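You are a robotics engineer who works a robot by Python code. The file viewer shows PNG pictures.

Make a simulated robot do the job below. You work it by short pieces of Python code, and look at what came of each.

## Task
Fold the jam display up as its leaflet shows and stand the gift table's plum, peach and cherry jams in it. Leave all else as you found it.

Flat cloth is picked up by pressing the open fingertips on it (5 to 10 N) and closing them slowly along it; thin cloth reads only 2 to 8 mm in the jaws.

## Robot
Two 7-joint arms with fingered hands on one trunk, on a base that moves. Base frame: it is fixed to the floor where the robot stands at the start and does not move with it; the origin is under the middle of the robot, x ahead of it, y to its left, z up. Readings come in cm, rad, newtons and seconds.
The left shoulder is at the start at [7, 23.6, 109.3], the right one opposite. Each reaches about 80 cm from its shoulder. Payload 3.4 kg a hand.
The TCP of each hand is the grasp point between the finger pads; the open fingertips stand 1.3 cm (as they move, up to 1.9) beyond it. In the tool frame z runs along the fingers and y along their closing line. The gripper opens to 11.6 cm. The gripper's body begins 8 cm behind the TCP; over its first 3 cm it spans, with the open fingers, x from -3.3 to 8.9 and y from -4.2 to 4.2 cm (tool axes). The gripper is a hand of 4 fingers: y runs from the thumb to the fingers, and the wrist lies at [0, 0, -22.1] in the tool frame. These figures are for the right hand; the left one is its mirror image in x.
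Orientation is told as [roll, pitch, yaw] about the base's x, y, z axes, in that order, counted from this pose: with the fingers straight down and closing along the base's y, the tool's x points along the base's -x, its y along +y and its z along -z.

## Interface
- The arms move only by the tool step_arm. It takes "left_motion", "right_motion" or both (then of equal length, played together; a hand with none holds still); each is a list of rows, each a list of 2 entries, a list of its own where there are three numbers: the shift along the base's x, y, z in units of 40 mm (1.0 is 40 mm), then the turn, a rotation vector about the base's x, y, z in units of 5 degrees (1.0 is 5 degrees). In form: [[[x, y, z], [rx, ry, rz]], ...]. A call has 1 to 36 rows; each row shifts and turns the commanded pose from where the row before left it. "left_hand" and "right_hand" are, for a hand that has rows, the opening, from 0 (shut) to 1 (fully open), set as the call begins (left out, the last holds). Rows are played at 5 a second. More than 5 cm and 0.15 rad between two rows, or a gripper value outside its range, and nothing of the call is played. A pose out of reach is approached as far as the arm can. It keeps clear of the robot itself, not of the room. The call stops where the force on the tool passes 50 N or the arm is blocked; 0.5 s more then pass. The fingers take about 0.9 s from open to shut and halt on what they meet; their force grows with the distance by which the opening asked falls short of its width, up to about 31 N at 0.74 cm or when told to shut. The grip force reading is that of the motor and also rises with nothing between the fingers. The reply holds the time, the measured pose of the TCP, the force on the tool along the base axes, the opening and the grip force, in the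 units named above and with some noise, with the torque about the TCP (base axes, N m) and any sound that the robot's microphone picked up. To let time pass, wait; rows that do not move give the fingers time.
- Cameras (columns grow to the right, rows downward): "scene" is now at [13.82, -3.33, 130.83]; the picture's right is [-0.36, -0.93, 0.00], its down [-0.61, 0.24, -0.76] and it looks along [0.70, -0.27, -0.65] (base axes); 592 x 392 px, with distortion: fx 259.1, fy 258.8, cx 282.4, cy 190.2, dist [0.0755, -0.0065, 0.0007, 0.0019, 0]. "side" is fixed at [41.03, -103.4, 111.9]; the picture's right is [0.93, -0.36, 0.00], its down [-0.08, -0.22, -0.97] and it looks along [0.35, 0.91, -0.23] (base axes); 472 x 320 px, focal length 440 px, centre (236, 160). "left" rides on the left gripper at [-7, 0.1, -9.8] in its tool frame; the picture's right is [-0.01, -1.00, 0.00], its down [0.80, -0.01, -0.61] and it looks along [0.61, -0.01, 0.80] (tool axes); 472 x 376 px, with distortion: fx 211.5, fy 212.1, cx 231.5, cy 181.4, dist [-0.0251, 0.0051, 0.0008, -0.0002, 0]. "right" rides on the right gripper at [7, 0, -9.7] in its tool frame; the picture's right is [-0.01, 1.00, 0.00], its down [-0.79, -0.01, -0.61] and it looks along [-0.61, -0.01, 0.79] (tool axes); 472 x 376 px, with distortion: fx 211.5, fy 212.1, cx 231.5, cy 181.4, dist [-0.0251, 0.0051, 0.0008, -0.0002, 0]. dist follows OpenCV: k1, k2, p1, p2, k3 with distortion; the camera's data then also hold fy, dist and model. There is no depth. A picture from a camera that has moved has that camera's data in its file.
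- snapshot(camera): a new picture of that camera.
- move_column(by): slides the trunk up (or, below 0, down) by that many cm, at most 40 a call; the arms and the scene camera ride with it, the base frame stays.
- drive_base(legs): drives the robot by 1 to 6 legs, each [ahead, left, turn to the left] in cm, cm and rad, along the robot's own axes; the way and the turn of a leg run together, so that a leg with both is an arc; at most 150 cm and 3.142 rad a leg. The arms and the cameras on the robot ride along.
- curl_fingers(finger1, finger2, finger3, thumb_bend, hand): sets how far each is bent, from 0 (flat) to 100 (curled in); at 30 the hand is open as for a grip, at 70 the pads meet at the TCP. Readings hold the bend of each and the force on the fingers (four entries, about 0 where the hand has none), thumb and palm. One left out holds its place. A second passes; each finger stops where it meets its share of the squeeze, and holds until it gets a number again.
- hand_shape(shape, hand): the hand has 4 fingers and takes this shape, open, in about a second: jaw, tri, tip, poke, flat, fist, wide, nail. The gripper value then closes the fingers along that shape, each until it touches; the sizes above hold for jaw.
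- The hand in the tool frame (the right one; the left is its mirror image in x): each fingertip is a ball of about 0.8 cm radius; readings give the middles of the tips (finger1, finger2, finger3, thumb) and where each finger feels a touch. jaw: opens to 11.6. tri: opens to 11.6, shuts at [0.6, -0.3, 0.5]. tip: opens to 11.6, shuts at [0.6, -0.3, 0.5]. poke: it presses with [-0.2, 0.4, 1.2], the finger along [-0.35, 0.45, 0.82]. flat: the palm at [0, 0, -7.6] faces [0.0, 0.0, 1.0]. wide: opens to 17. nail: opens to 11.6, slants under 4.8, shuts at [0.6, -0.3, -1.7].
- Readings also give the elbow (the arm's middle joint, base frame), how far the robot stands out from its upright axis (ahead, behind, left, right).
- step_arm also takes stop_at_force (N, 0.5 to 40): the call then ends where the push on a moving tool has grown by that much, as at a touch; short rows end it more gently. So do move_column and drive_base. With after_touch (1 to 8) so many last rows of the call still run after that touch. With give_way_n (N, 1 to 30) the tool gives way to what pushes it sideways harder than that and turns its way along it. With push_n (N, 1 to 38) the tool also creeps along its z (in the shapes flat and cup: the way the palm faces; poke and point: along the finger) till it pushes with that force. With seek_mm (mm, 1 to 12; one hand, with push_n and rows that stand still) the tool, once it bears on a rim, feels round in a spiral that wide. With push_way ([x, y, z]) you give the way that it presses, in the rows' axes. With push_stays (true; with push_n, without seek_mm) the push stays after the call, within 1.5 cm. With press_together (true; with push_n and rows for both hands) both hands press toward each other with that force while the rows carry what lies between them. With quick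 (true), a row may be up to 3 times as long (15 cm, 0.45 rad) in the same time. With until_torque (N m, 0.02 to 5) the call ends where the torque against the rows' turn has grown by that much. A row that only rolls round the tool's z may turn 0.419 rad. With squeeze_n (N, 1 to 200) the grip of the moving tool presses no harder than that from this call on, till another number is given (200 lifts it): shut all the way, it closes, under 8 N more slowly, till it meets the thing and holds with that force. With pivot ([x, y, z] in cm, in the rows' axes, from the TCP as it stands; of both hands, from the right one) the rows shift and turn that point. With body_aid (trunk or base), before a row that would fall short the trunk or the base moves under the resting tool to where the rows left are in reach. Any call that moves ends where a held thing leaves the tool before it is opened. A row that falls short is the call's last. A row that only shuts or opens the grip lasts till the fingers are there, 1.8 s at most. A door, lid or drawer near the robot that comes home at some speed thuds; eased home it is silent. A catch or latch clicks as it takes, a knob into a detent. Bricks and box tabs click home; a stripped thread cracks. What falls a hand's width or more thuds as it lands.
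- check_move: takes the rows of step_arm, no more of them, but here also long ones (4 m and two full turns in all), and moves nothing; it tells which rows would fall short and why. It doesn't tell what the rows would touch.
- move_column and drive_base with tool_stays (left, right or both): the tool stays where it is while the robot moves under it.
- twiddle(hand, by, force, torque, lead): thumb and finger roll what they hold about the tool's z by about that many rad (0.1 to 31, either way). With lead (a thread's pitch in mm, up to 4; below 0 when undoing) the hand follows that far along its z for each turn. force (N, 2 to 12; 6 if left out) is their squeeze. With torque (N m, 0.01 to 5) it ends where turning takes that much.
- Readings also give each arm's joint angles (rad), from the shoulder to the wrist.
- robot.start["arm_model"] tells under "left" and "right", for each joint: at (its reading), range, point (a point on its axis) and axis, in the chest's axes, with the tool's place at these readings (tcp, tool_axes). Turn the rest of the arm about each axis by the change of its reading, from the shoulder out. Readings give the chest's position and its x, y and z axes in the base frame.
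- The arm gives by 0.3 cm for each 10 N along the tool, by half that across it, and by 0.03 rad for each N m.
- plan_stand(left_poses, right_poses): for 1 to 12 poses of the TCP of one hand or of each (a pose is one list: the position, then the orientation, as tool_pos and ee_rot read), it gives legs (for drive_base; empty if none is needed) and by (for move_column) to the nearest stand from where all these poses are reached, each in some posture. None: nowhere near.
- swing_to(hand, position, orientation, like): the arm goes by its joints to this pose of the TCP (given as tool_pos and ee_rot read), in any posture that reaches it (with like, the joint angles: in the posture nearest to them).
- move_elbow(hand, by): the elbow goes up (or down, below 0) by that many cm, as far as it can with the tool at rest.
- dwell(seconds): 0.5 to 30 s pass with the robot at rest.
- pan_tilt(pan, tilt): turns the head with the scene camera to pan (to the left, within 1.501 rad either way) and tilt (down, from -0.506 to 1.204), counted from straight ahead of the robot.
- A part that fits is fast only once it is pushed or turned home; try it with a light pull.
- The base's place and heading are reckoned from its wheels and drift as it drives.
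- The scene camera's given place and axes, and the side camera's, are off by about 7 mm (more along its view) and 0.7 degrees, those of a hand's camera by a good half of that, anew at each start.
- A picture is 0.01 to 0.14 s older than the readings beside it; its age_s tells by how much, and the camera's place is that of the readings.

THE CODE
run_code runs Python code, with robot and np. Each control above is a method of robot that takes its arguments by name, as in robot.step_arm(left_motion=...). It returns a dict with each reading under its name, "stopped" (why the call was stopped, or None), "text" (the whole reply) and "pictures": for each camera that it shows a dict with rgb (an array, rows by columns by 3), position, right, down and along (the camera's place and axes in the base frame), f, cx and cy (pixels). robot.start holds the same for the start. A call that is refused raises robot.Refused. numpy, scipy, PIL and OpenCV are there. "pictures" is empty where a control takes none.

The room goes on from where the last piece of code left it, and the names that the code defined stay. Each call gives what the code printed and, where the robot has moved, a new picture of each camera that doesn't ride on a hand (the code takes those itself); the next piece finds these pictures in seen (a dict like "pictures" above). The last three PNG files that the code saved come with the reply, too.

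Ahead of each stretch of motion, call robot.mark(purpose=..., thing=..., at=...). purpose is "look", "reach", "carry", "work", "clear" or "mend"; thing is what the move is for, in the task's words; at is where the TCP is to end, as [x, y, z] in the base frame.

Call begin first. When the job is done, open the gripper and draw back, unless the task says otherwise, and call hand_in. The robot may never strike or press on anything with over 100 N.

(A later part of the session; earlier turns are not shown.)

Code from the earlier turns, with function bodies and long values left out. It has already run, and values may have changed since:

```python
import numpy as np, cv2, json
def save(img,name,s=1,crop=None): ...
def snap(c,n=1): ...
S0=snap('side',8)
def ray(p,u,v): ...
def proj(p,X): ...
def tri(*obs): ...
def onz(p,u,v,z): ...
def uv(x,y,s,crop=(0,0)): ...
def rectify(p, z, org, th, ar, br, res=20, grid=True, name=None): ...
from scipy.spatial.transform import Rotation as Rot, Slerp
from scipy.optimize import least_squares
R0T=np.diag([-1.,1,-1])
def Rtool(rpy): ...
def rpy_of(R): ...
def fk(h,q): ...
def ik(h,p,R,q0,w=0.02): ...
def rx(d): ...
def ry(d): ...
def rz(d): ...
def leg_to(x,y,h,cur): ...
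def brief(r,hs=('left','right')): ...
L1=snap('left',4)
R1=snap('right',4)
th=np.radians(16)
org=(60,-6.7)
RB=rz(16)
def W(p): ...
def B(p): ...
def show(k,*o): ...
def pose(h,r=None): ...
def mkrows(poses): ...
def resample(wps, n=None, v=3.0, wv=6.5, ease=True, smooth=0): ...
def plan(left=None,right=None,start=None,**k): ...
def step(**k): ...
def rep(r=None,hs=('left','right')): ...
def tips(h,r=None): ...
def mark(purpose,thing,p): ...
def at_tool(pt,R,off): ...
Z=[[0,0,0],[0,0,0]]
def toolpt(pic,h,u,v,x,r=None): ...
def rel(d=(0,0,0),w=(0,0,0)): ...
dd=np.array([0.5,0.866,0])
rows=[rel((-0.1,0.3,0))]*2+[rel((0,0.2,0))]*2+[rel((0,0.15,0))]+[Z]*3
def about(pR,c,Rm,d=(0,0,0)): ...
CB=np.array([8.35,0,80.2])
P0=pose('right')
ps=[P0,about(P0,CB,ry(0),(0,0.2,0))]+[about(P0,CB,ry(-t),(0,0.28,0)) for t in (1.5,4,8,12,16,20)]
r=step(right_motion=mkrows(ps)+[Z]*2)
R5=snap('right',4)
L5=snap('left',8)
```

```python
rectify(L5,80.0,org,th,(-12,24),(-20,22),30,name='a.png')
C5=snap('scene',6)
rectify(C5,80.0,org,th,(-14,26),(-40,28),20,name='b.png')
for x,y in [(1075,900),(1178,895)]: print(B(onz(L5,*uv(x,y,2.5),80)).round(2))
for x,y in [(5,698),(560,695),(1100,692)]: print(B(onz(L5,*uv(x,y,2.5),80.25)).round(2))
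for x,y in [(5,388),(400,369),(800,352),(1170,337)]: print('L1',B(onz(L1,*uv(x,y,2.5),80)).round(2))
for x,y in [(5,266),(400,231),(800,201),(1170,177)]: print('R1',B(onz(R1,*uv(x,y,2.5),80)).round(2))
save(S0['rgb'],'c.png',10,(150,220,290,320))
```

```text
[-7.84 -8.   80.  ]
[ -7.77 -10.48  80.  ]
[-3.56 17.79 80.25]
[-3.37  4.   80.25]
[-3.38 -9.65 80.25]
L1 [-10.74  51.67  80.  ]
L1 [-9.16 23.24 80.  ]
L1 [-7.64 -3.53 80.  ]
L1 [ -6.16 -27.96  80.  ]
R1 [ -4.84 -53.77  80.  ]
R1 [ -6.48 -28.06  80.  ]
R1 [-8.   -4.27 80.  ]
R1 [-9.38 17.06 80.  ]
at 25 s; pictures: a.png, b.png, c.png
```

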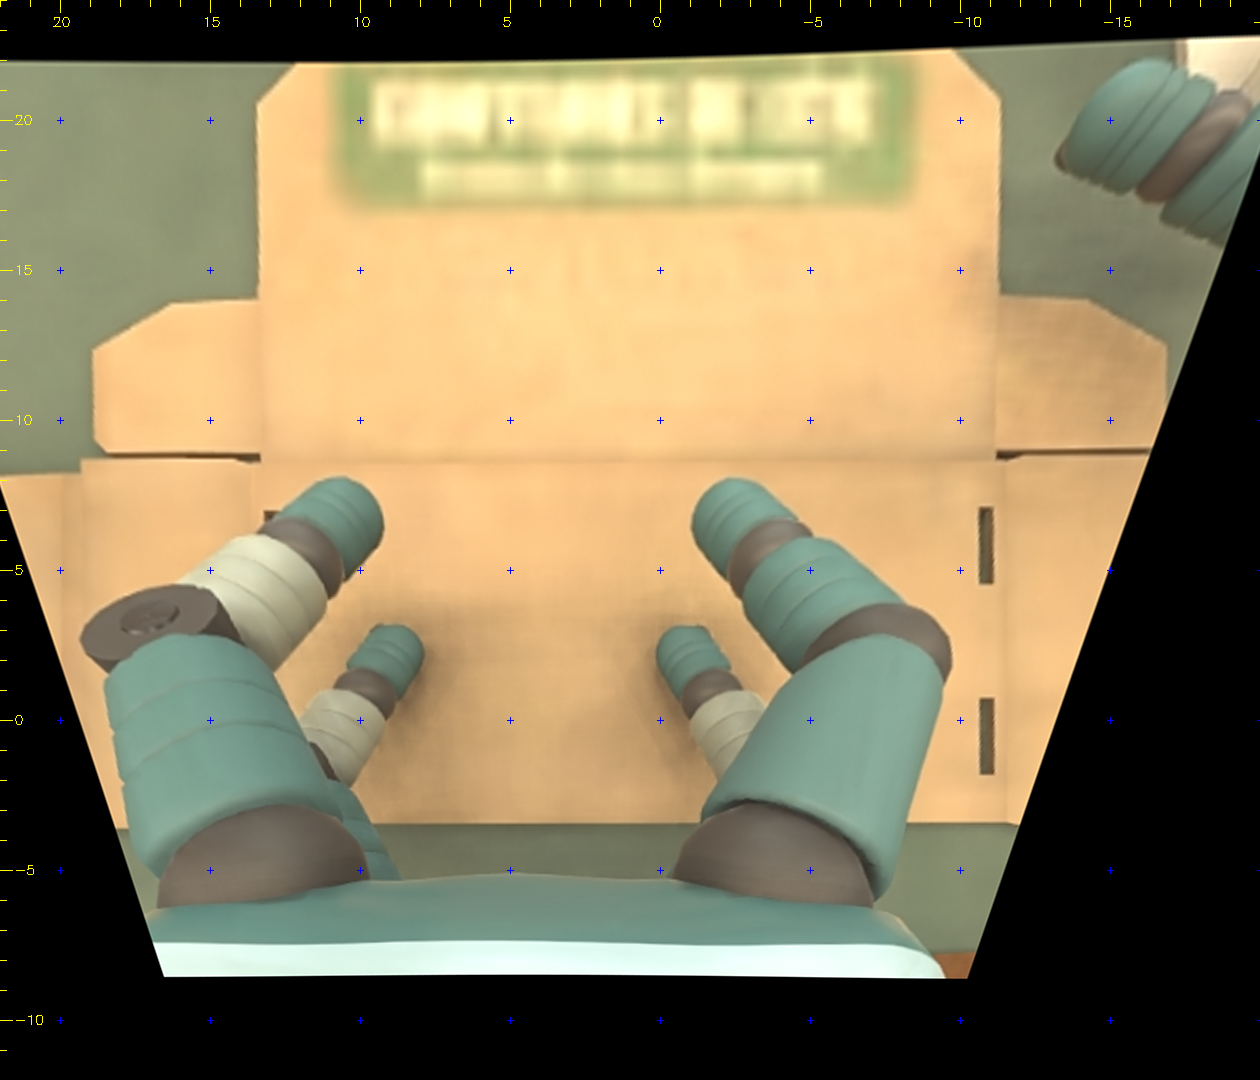

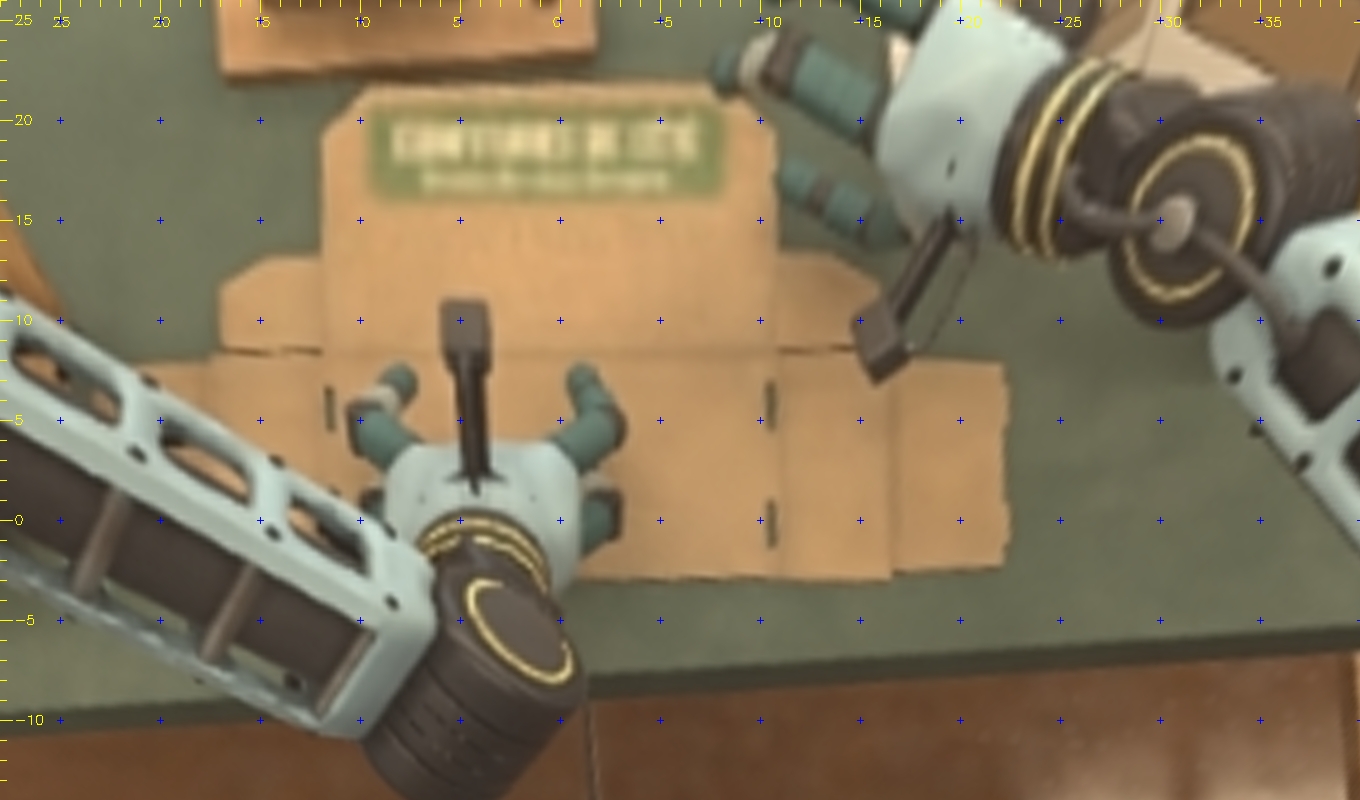

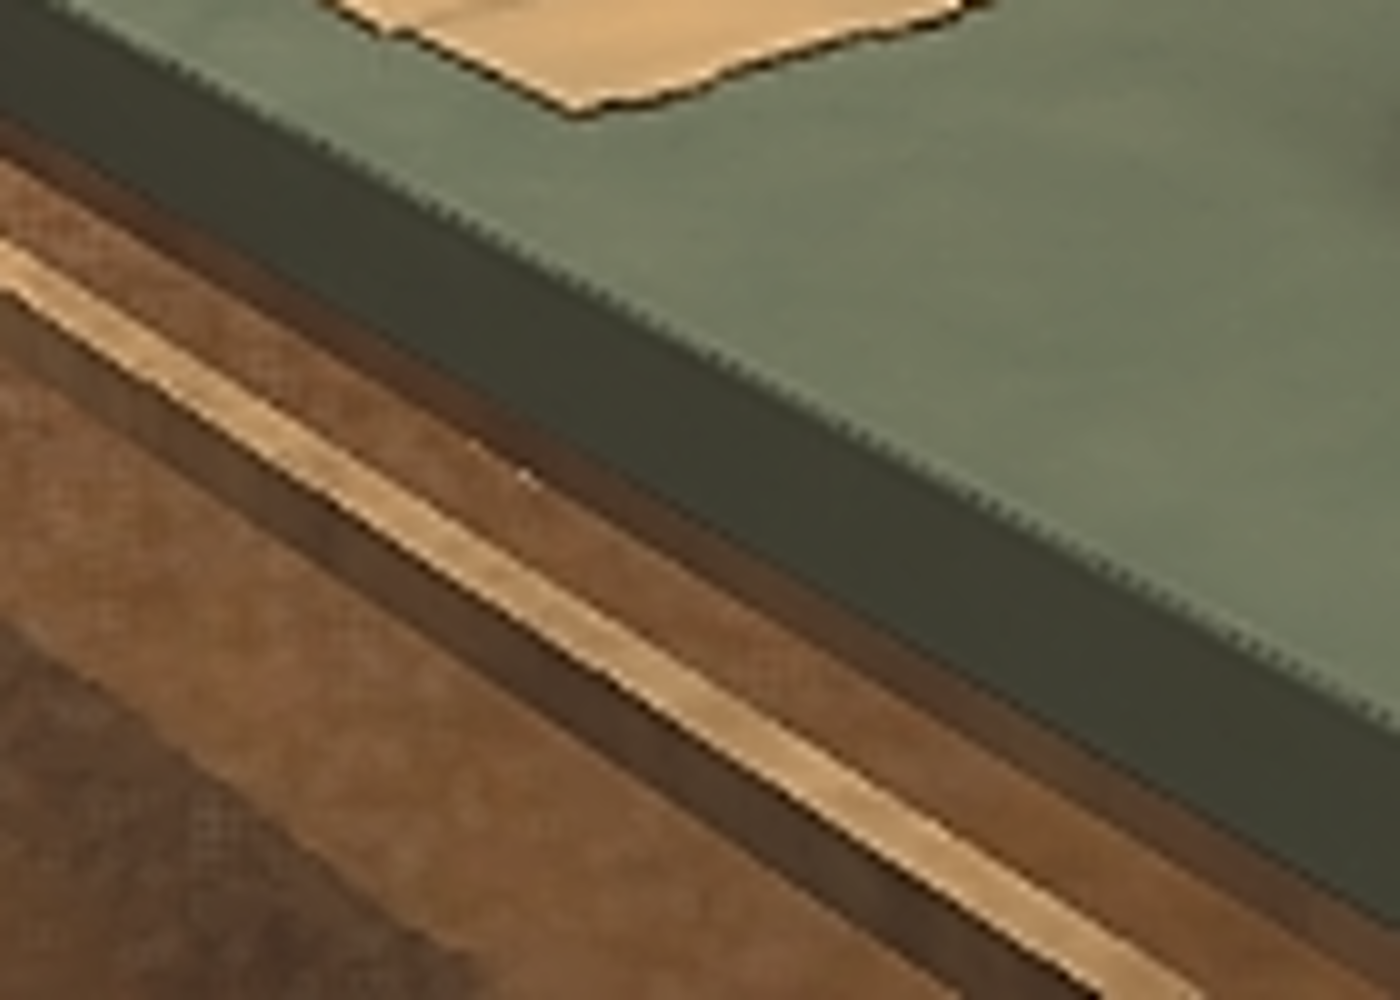

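```python
obs={
('left','L1',2.5):dict(snL=(560,234),sfL=(560,112),snR=(949,241),sfR=(997,121),ofR=(1027,291),ifR=(1124,281),ofL=(460,282),obR=(1144,59),obL=(432,42),ifL=(363,269),ibL=(317,60)),
('right','R1',2.5):dict(snL=(1013,319),snR=(682,319),sfR=(673,397),ofR=(591,278),ifR=(503,290),ofL=(1122,278),obR=(590,429),ibR=(515,423),ibL=(1108,420),clR=(655,531),ctR=(678,549),erR=(658,480),emR=(622,478),etR=(597,463)),
('left','L2',2.5):dict(clL=(352,74),ctL=(421,30),ctR=(857,35),clR=(927,79),erL=(330,192),emL=(250,197),etL=(178,229),erR=(963,198),emR=(1035,203),etR=(1112,236),obL=(140,312),obR=(1157,319),sfR=(1004,393),snR=(1055,585)),
('left','L3',2.5):dict(clL=(335,30),clR=(957,39),erL=(306,154),emL=(222,158),etL=(139,192),erR=(995,162),emR=(1077,168),etR=(1162,204),obL=(94,281),sfR=(1048,372),snR=(1109,584)),
('right','R2',2.5):dict(erR=(232,198),emR=(131,262),clR=(383,362),ctR=(473,360)),
('right','R3',2.5):dict(erR=(272,215),emR=(157,288),clR=(427,391),ctR=(519,384)),
('right','R4',2.5):dict(erR=(399,217),emR=(310,303),etR=(140,361),clR=(521,378),ctR=(592,362)),
('scene','C3',3):dict(clL=(679,519),ctL=(703,494),ctR=(884,485),clR=(912,503),sfR=(927,615),snR=(937,674),ofR=(1015,699),ifR=(1082,686),ibR=(1054,588),etL=(617,581),etR=(977,559)),
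('scene','C2',3):dict(snL=(468,912),sfL=(458,840),snR=(758,786),sfR=(734,730),ofR=(838,786),ifR=(894,749),ofL=(380,995),ifL=(274,1032),ibL=(279,889),ctR=(660,612),clR=(690,621)),
}
OBS=[(c,globals()[n],k,uv(*v,s)) for (c,n,s),d in obs.items() for k,v in d.items()]
for k,v in dict(snL=(285,537),sfL=(453,505),snR=(642,732),sfR=(830,686),ifL=(78,468),ibL=(345,420),ifR=(822,886),ibR=(1157,792),ofR=(668,824),ctR=(1238,562),erR=(1075,634)).items():
    OBS.append(('side',S0,k,uv(*v,8,(105,120))))
names=['sn','sf','of','ob','if','ib','cl','ct','er','em','et']
g0=np.array([[2.8,11.2],[8.8,11.2],[-0.15,17.3],[11.6,17.3],[0.6,23],[11,23],[22.2,11.5],[24.7,9],[16.4,11.5],[16.3,14],[15,16.8]])
def corr(p,o):
    q=dict(p);Rc=np.stack([p['right'],p['down'],p['along']],1)
    q['position']=np.array(p['position'])+Rc@o[:3];Rn=Rc@Rot.from_rotvec(o[3:]).as_matrix()
    q['right'],q['down'],q['along']=Rn[:,0],Rn[:,1],Rn[:,2];return q
cams=['left','right','scene','side']
def unpack(x): return x[:24].reshape(4,6),x[24:27],x[27:49].reshape(11,2),x[49:]
def res(x):
    O,ps,g,ang=unpack(x);out=[]
    for c,p,k,u in OBS:
        t,s=g[names.index(k[:2])];s=s if k[2]=='L' else -s
        z=80.25
        if t>11.9: z+=ang[0]*(t-11.55)
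        if k[0] in 'oi': z+=ang[1]*(abs(s)-11.7)
        X=rz(ps[2])@np.array([t,s,0])+[ps[0],ps[1],z]
        out+=list((proj(corr(p,O[cams.index(c)]),W(X))[0]-u)/0.6)
    for i,s in enumerate([0.6,0.6,1,1.2]):
        out+=list(O[i,:3]/np.array([0.3,0.3,0.6])/s*0.6)+list(O[i,3:]/np.radians(0.55*s))
    out+=[(g[2,0]+0.15)/0.001]+list(ang/0.05)
    return np.array(out)
x0=np.r_[np.zeros(24),-3.2,0.75,0,g0.ravel(),0,0]
s=least_squares(res,x0,loss='soft_l1')
O,ps,g,ang=unpack(s.x);np.set_printoptions(suppress=True,linewidth=160)
print(np.c_[O[:,:3],np.degrees(O[:,3:])].round(2));print(ps.round(2),np.degrees(ang).round(2));print(dict(zip(names,g.round(2).tolist())));print(np.sqrt(np.mean(s.fun[:2*len(OBS)]**2))*0.6)
CAL={c:O[i] for i,c in enumerate(cams)}
def cs(c,n=4): return corr(snap(c,n),CAL[c])
for nm,c,pp in [('L1','left',[(5,388),(400,369),(800,352),(1170,337)]),('R1','right',[(5,266),(400,231),(800,201),(1170,177)]),('L5','left',[(1075,900),(1178,895)])]:
    print(nm,[B(onz(corr(globals()[nm],CAL[c]),*uv(x,y,2.5),80)).round(2)[:2].tolist() for x,y in pp])
print([B(onz(corr(L5,CAL['left']),*uv(x,y,2.5),80.25)).round(2)[:2].tolist() for x,y in [(5,698),(560,695),(1100,692),(1106,579)]])
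```

```text
[[ 0.57  0.21  0.51  0.08 -0.05 -0.17]
 [-0.02  0.21 -0.17  0.06 -0.06 -0.07]
 [-0.03  0.06 -1.17  0.09 -0.08 -0.01]
 [ 0.14 -0.3   0.37  0.08 -0.6  -0.  ]]
[-3.3   0.59  0.11] [0.07 0.09]
{'sn': [2.63, 11.15], 'sf': [8.59, 11.13], 'of': [-0.15, 17.14], 'ob': [11.37, 17.14], 'if': [0.6, 22.85], 'ib': [10.69, 22.83], 'cl': [22.31, 11.52], 'ct': [24.8, 9.0], 'er': [16.4, 11.58], 'em': [16.18, 14.25], 'et': [14.76, 16.73]}
0.5575699285848933
L1 [[-11.12, 50.89], [-9.46, 22.61], [-7.88, -3.89], [-6.34, -27.99]]
R1 [[-4.71, -54.18], [-6.38, -28.22], [-7.93, -4.25], [-9.33, 17.19]]
L5 [[-7.6, -8.15], [-7.52, -10.54]]
[[-3.55, 16.66], [-3.33, 3.41], [-3.3, -9.72], [-0.62, -10.66]]
at 25 s; pictures: none, as the robot has not moved
```

```python
P0=pose('left')
c0=np.array([-3.3,0.7,0]); c1=np.array([-10.7,-1.3,0])
P1=about(P0,c0,rz(3.3),c1-c0)
mark("carry","jam display",P1[0])
ps=resample([P0,P1],n=12)
r=step(left_motion=[Z]*3+mkrows(ps)+[Z],left_hand=1.0,push_n=5,push_way=[0,0,-1])
rep(hs=('left',)); print(tips('left').round(2))
L6=cs('left');C6=cs('scene')
rectify(L6,80.25,org,th,(-18,18),(-26,24),25,name='a.png')
rectify(C6,80.25,org,th,(-16,26),(-40,28),20,name='b.png');
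```

```text
t 29.5 stopped None chest z 117.45
left [-5.08  1.83 82.75] z [ 0.82  0.05 -0.58] y [-0.05  1.    0.  ] F [2.8 0.1 3.9] w 11.6 ff [0.0, 2.2, 2.8, 0.0, 0.1, 0.0] q [ 1.38  0.12 -2.22  2.05 -2.85  1.73  0.74] elb [-12.  25. 111.]
   left_touch : [None, [2.3, 7.05, 1.04], [2.41, -7.16, 1.04], None]
   left joints allow a turn about the tool's z of : [2.094, -2.269]
[[-3.92  8.54 84.06]
 [-6.15  8.36 80.91]
 [-5.5  -4.76 80.86]
 [-3.2  -4.67 84.01]]
at 30 s; pictures: scene, side, a.png, b.png
```

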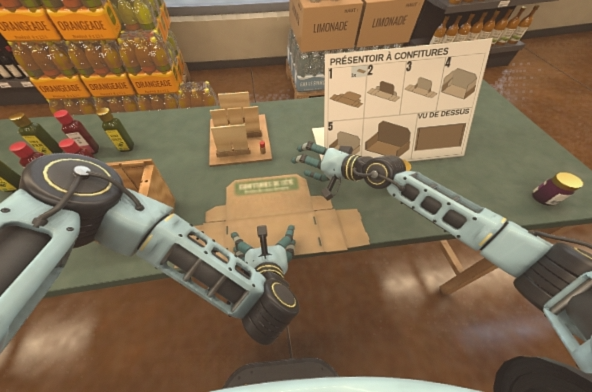

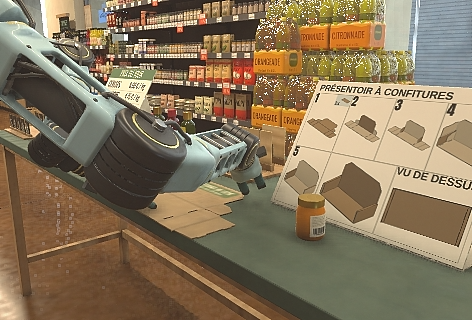

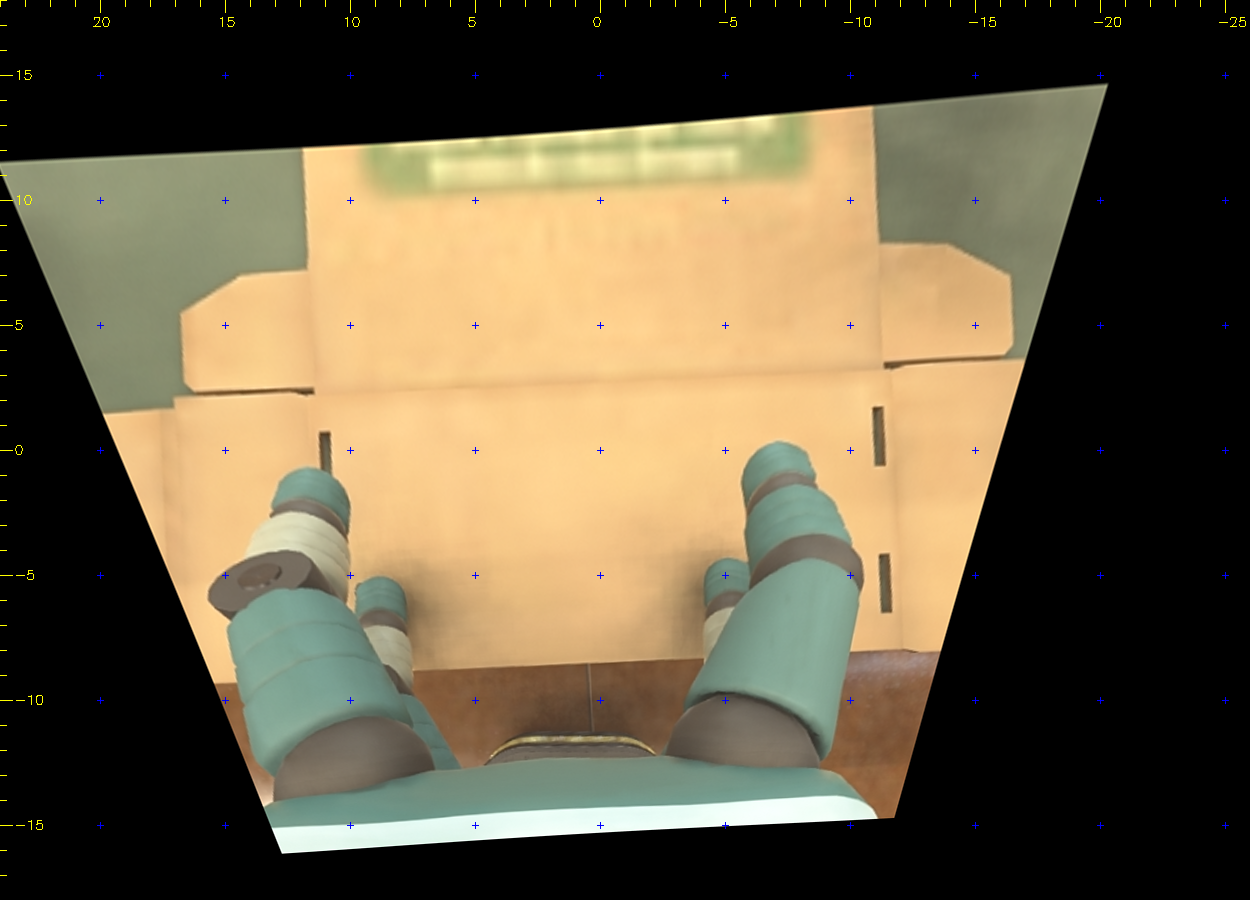

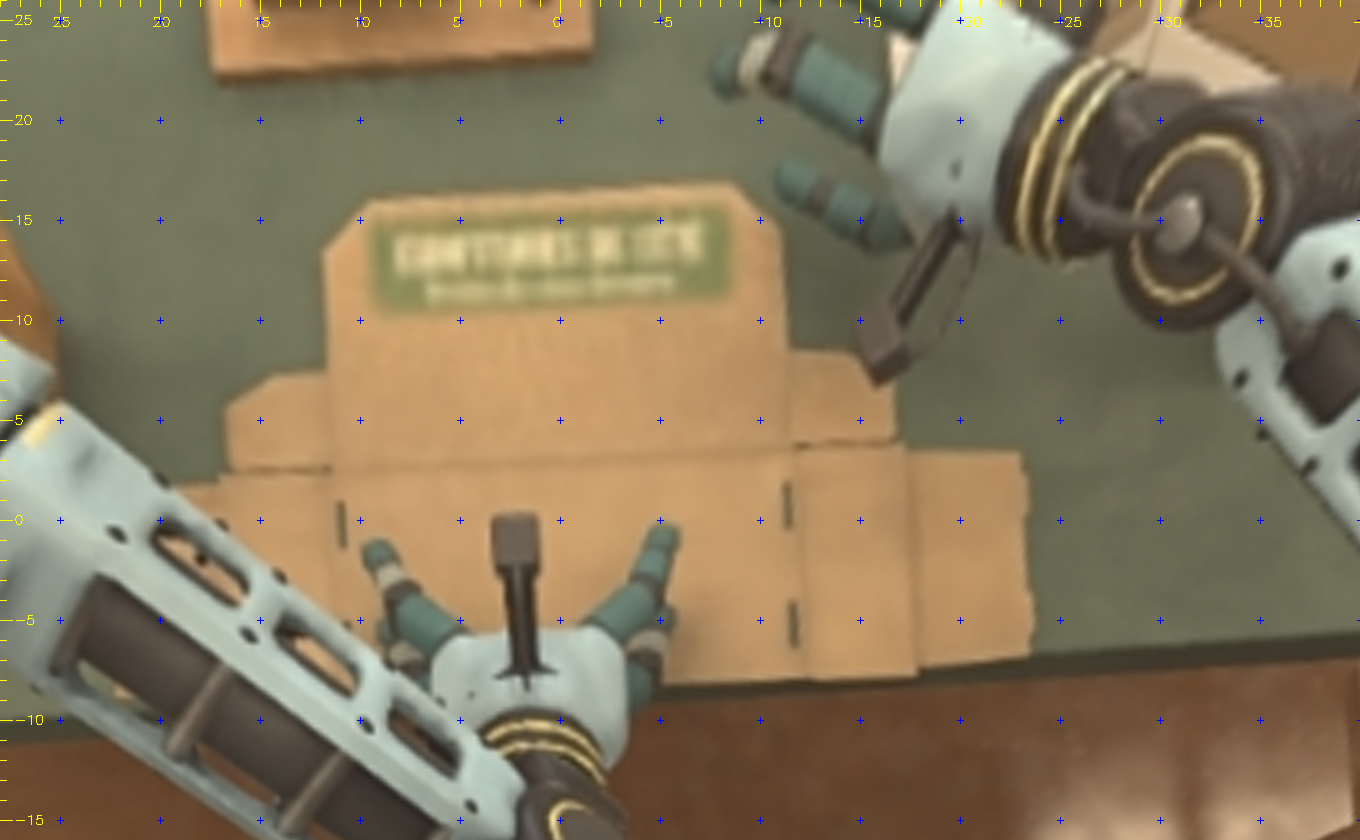

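```python
P0=pose('left')
c0=np.array([-5.8,1.8,0]); d=rz(3.65)@np.array([-2.25,0,0])
P1=about(P0,c0,rz(1.0),d)
mark("carry","jam display",P1[0])
ps=resample([P0,P1],n=4)
r=step(left_motion=mkrows(ps),push_n=3,push_way=[0,0,-1])
# working frame from here on: a = 0 on the table's edge, b along it
ORG=W([-8.15,0,0]); TH=np.radians(19.65); RB=rz(19.65)
def rect(p,z,ar,br,res,name): return rectify(p,z,ORG[:2],TH,ar,br,res,name=name)
rep(); print(tips('left').round(2))
L6=cs('left');C6=cs('scene')
rect(L6,80.2,(-8,22),(-22,22),30,'a.png')
rect(C6,80.2,(-8,32),(-40,28),20,'b.png');
```

```text
t 30.8 stopped None chest z 117.45
left [ 0.78  1.54 82.72] z [ 0.82  0.   -0.57] y [-0.01  1.    0.  ] F [ 0.1 -0.3  2.3] w 11.62 ff [0.1, 1.2, 1.6, 0.0, 0.0, 0.1] q [ 1.34  0.08 -2.22  2.08 -2.84  1.81  0.77] elb [ -2.  24. 109.]
right [ 23.2  -11.75  86.63] z [ 0.66  0.61 -0.44] y [0.02 0.57 0.82] F [0.7 0.6 0.4] w 4.79 ff [0.0, 0.0, 0.0, 0.0, 0.1, 0.0] q [ 0.61  0.73 -0.9   1.56 -1.78  0.42  2.22] elb [-18. -39. 101.]
   left_touch : [None, [2.37, 6.82, 0.89], [2.38, -6.88, 0.85], None]
   left joints allow a turn about the tool's z of : [2.094, -2.269]
[[ 2.26  8.19 84.02]
 [ 0.03  8.28 80.91]
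 [ 0.18 -5.2  80.83]
 [ 2.34 -5.04 83.98]]
at 31 s; pictures: scene, side, a.png, b.png
```

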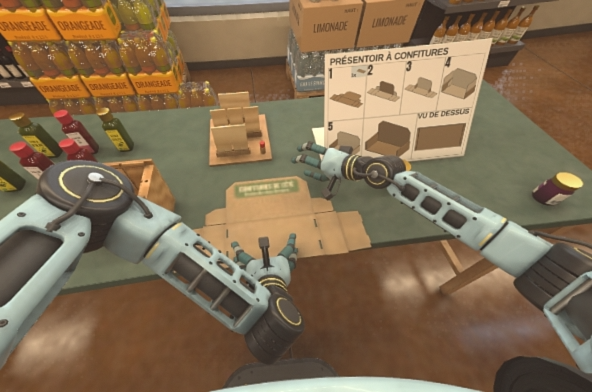

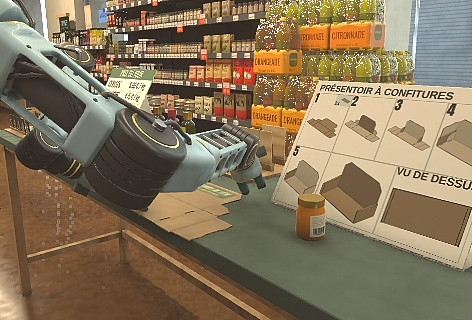

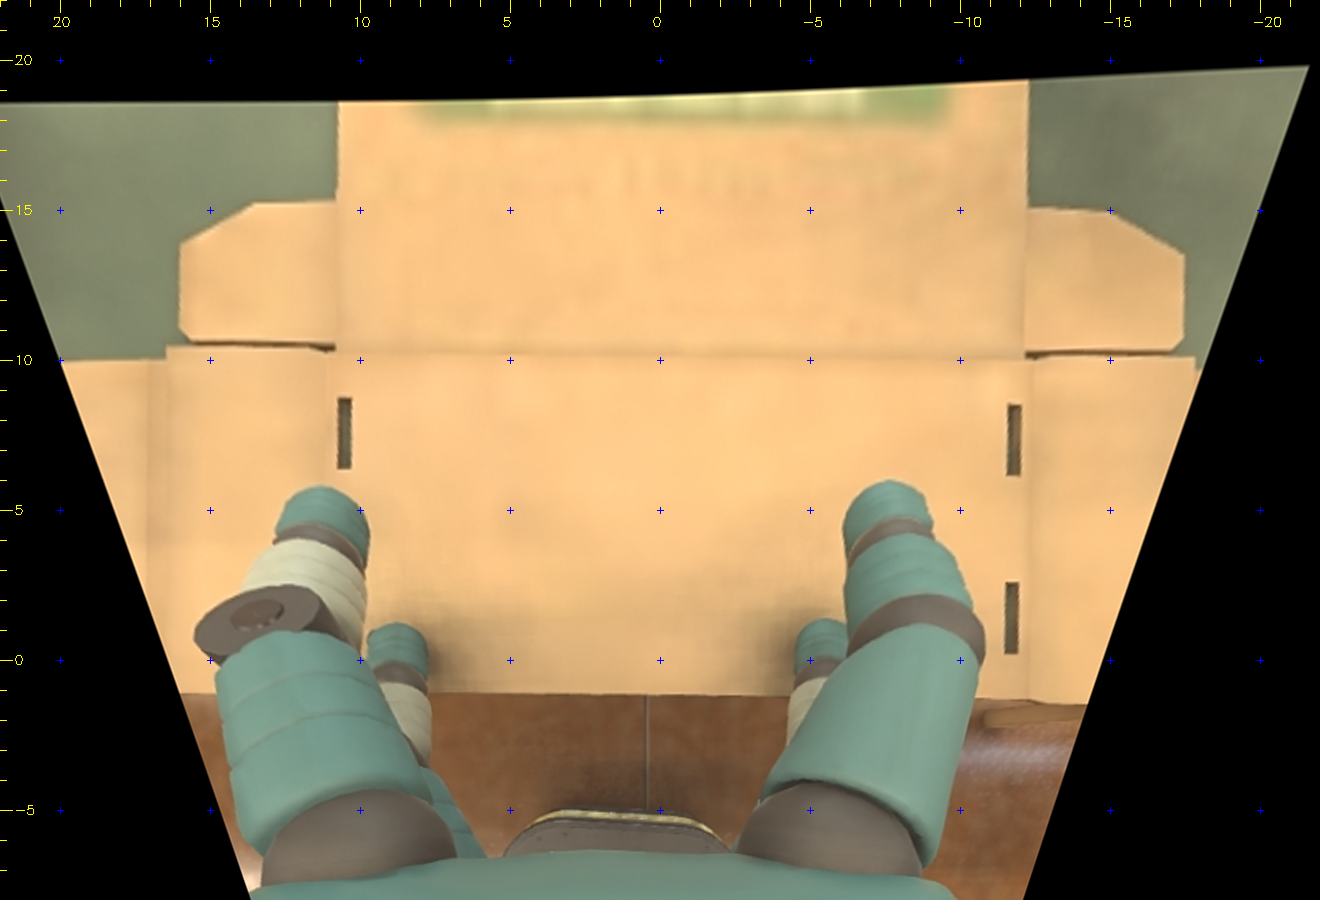

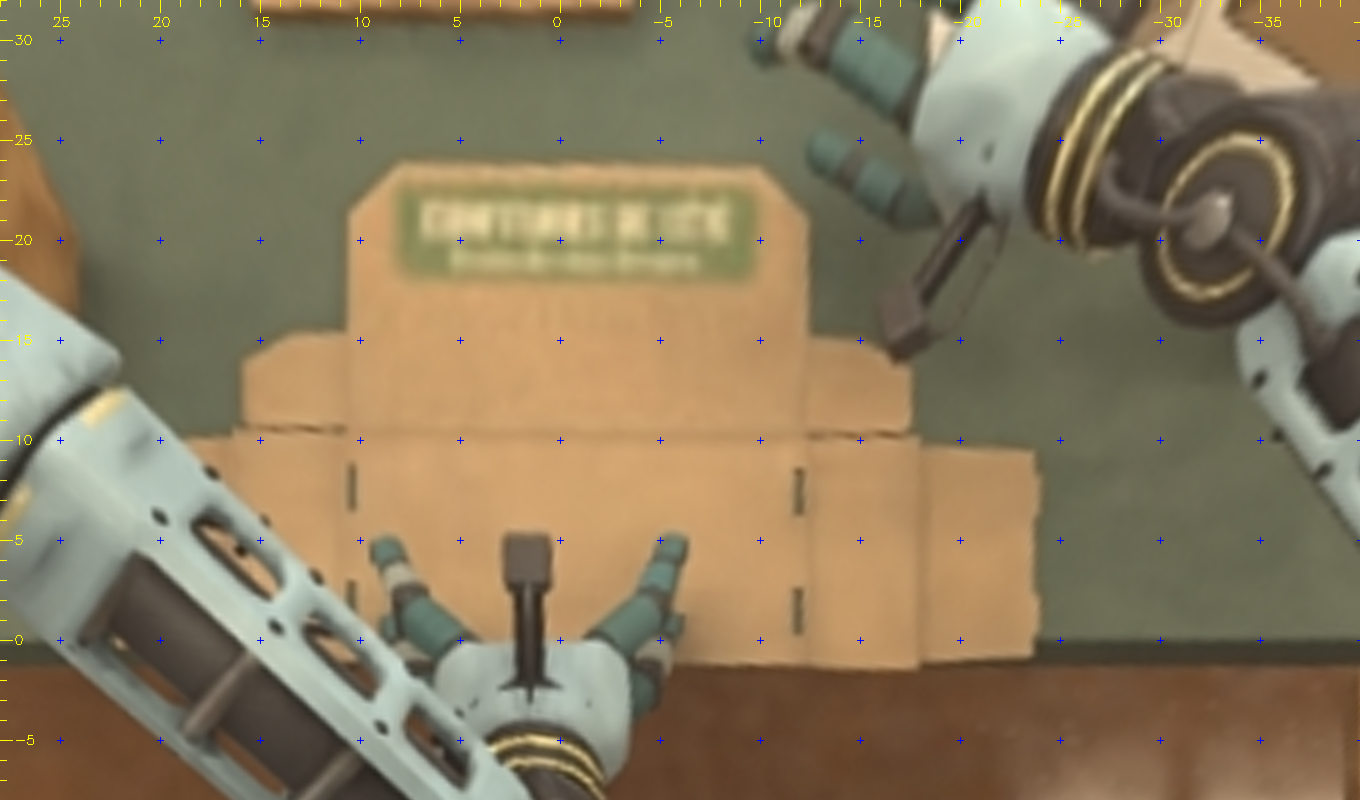

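```python
P0=pose('left');RLH=ry(-55)@R0T
mark("carry","jam display",[3.0,0.5,82.7])
wp=[(P0[0]+[0.5,0,0.7],RLH),(np.array([4.4,0.5,83.4]),RLH),(np.array([4.9,0.5,82.8]),RLH)]
r=step(**plan(left=wp,n=4,ease=False))
r=step(left_motion=[Z]*4+[rel((-0.45,0,0),(0,0,0.15))]*4+[Z],push_n=12,push_way=[0,0,-1])
rep(hs=('left',)); print(tips('left').round(2))
L6=cs('left');C6=cs('scene')
rect(L6,80.2,(-8,22),(-22,22),30,'a.png')
rect(C6,80.2,(-8,32),(-40,28),20,'b.png');
```

```text
t 34.5 stopped None chest z 117.5
left [ 3.38  0.48 82.83] z [ 0.82  0.01 -0.57] y [-0.02  1.   -0.  ] F [ 5.2  0.4 12.7] w 11.63 ff [0.1, 6.0, 6.7, 0.1, 0.1, 0.1] q [ 1.44  0.02 -2.25  1.99 -2.75  1.71  0.82] elb [ -2.  22. 112.]
   left_touch : [None, [2.3, 7.17, 0.91], [2.25, -7.09, 1.05], None]
   left joints allow a turn about the tool's z of : [1.92, -2.269]
[[ 4.78  7.15 84.13]
 [ 2.53  7.11 81.  ]
 [ 2.83 -6.12 80.92]
 [ 5.01 -6.08 84.12]]
at 35 s; pictures: scene, side, a.png, b.png
```

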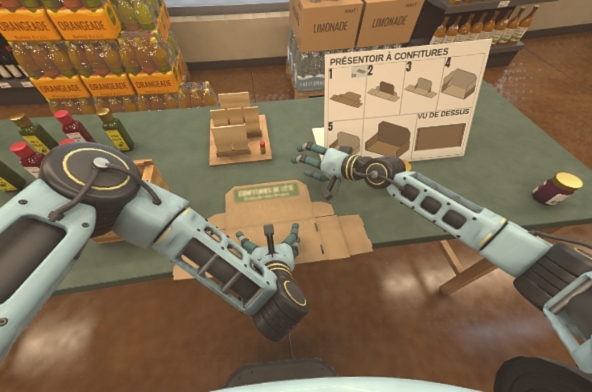

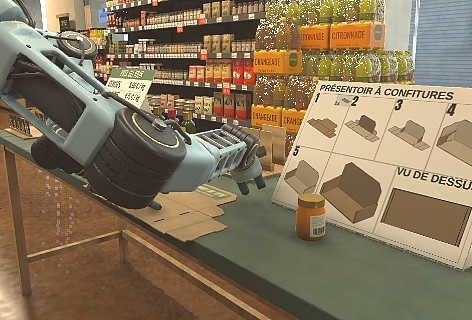

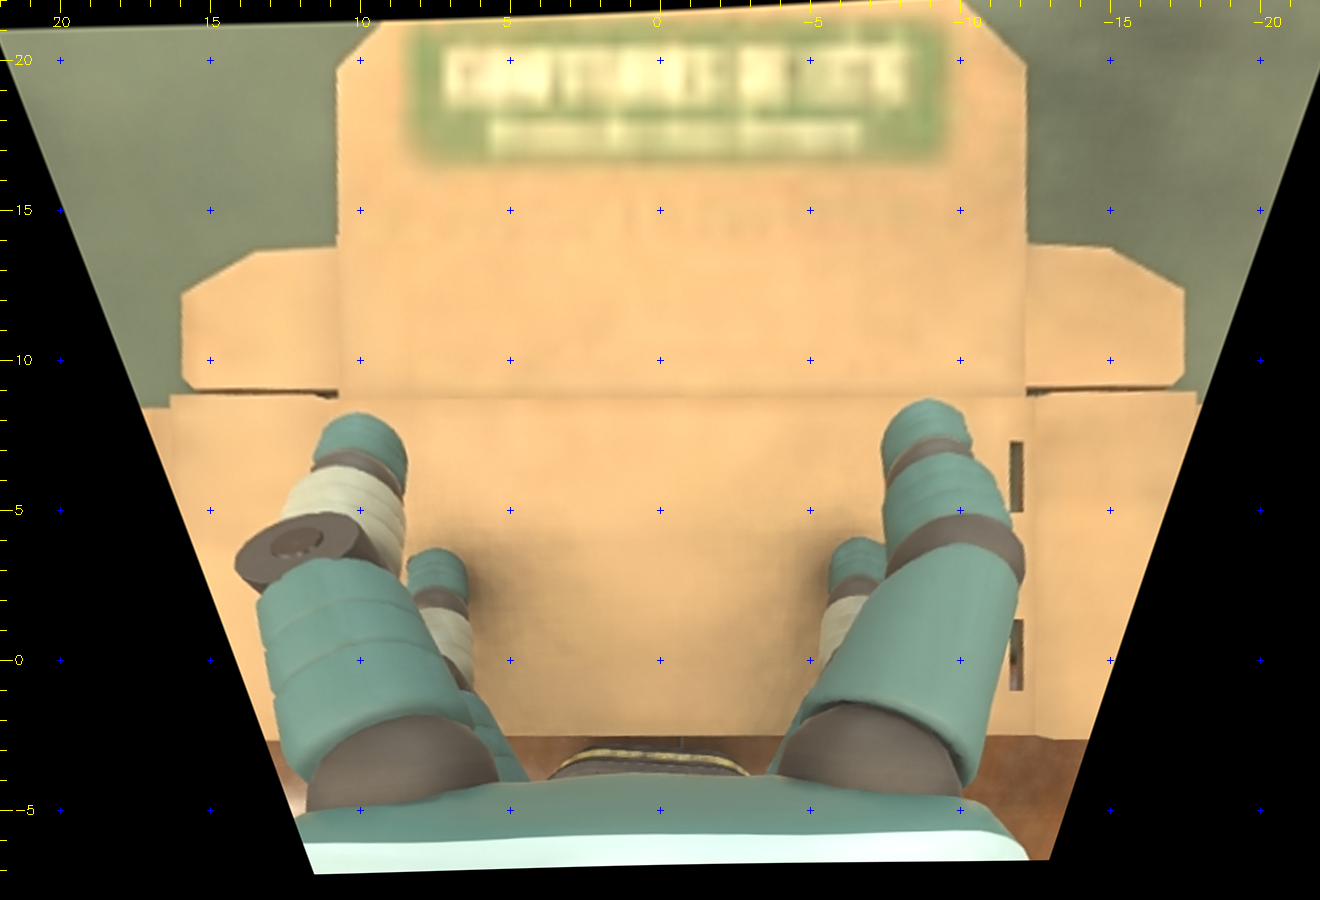

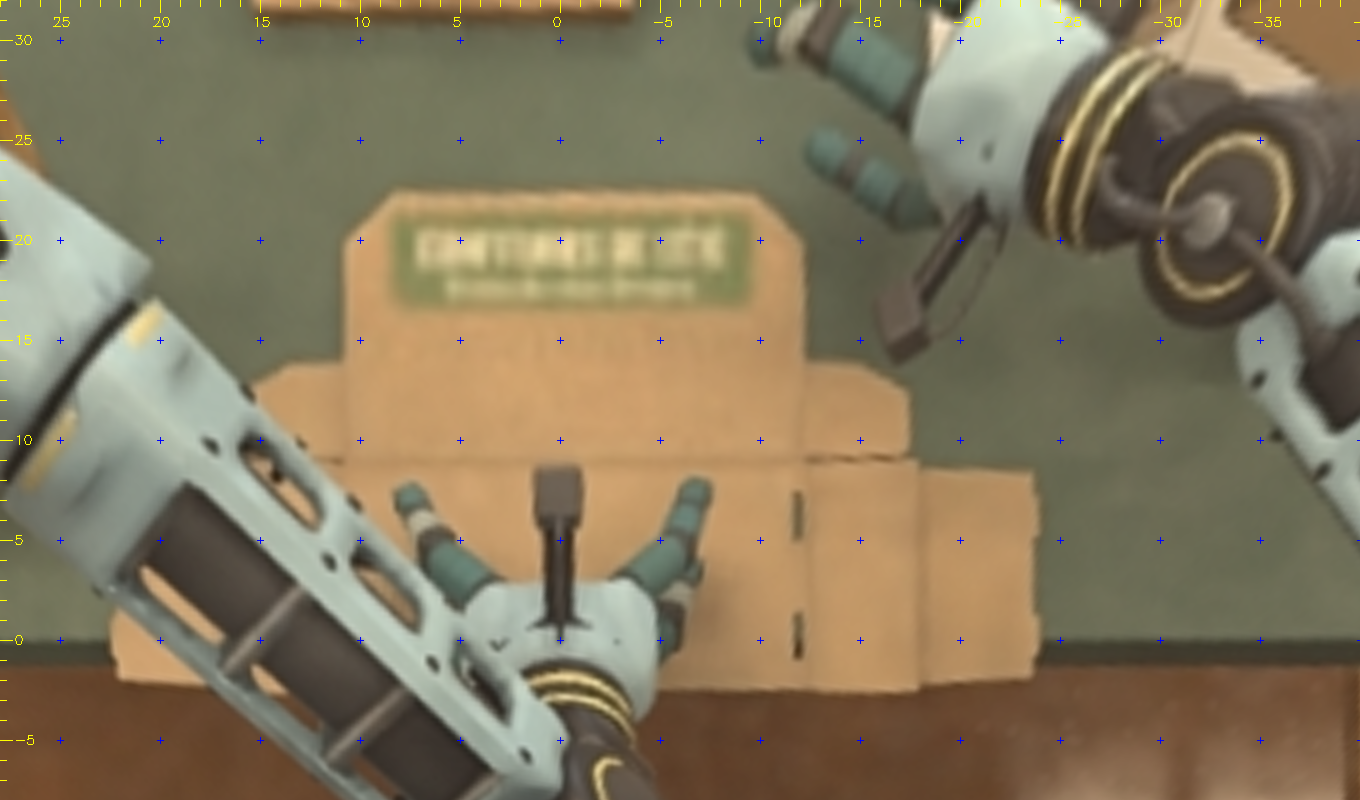

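```python
RRS3=rz(-5)@rx(50)@R0T
THB=[1.9,-6.6,0.45]
pR=at_tool([16.2,-14.4,81.15],RRS3,THB)
P0=pose('left')
wl=[(P0[0]+[-0.3,0,0.7],RLH),(np.array([-0.5,0.3,83.5]),RLH),(np.array([-0.85,0.3,83.1]),RLH)]
mark("reach","jam display's back panel",pR)
m=plan(left=wl,right=[(pR,RRS3)],n=7)
r=step(**m)
rep(); print(tips('left').round(2))
mark("work","jam display",[-0.85,0.3,82.45])
dz=82.47-pose('left')[0][2]
r=step(left_motion=[Z]*2+[rel((0,0,dz/4))]*4,right_motion=[Z]*6,right_hand=1.0)
rep(); print(tips('left').round(2),tips('right').round(2))
L7=cs('left');R7=cs('right');S7=cs('side')
save(L7['rgb'],'a.png',2.5);save(R7['rgb'],'b.png',2.5);save(S7['rgb'],'c.png',6,(90,130,300,260))
```

```text
t 36.6 stopped None chest z 117.3
left [-1.08  0.39 82.69] z [ 0.81 -0.   -0.58] y [0.01 1.   0.  ] F [0.4 0.4 2.4] w 11.62 ff [0.0, 0.6, 1.3, 0.0, 0.0, 0.1] q [ 1.49 -0.12 -2.31  2.07 -2.63  1.78  0.97] elb [ -2.  19. 113.]
right [ 18.39 -10.82  86.45] z [ 0.07  0.76 -0.64] y [0.05 0.64 0.77] F [-0.4  0.3 -0.1] w 4.79 ff [0.0, 0.0, 0.1, 0.0, 0.0, 0.1] q [ 0.89  0.59 -0.94  1.18 -1.33  1.21  1.83] elb [-13. -36. 103.]
   left_touch : [None, [2.41, 6.59, 0.85], [2.37, -6.9, 1.02], None]
   left joints allow a turn about the tool's z of : [1.222, -2.269]
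   right joints allow a turn about the tool's z of : [1.222, -4.712]
[[ 0.49  7.02 83.98]
 [-1.7   7.04 80.78]
 [-1.81 -6.18 80.78]
 [ 0.42 -6.21 83.94]]
t 38.6 stopped None chest z 117.3
left [-1.07  0.28 82.63] z [ 0.81 -0.   -0.58] y [0.01 1.   0.  ] F [-0.  -0.4  1.5] w 11.56 ff [0.1, 1.4, 0.7, 0.0, 0.0, 0.0] q [ 1.48 -0.12 -2.31  2.06 -2.64  1.77  0.97] elb [ -2.  19. 113.]
right [ 18.43 -10.78  86.45] z [ 0.07  0.76 -0.64] y [0.05 0.64 0.76] F [-0.8 -0.7  0.3] w 11.59 ff [0.0, 0.0, 0.0, 0.0, 0.0, 0.1] q [ 0.89  0.59 -0.94  1.18 -1.33  1.21  1.84] elb [-13. -36. 103.]
   left_touch : [None, [2.26, 6.9, 1.0], [2.32, -6.82, 0.98], None]
   left joints allow a turn about the tool's z of : [1.222, -2.269]
   right joints allow a turn about the tool's z of : [1.222, -4.712]
[[ 0.5   6.91 83.92]
 [-1.74  6.94 80.85]
 [-1.88 -6.34 80.83]
 [ 0.42 -6.32 83.88]] [[ 16.88  -5.92  91.13]
 [ 20.68  -6.3   91.15]
 [ 20.02 -14.8   81.11]
 [ 16.19 -14.47  81.13]]
at 39 s; pictures: scene, side, a.png, b.png, c.png
```

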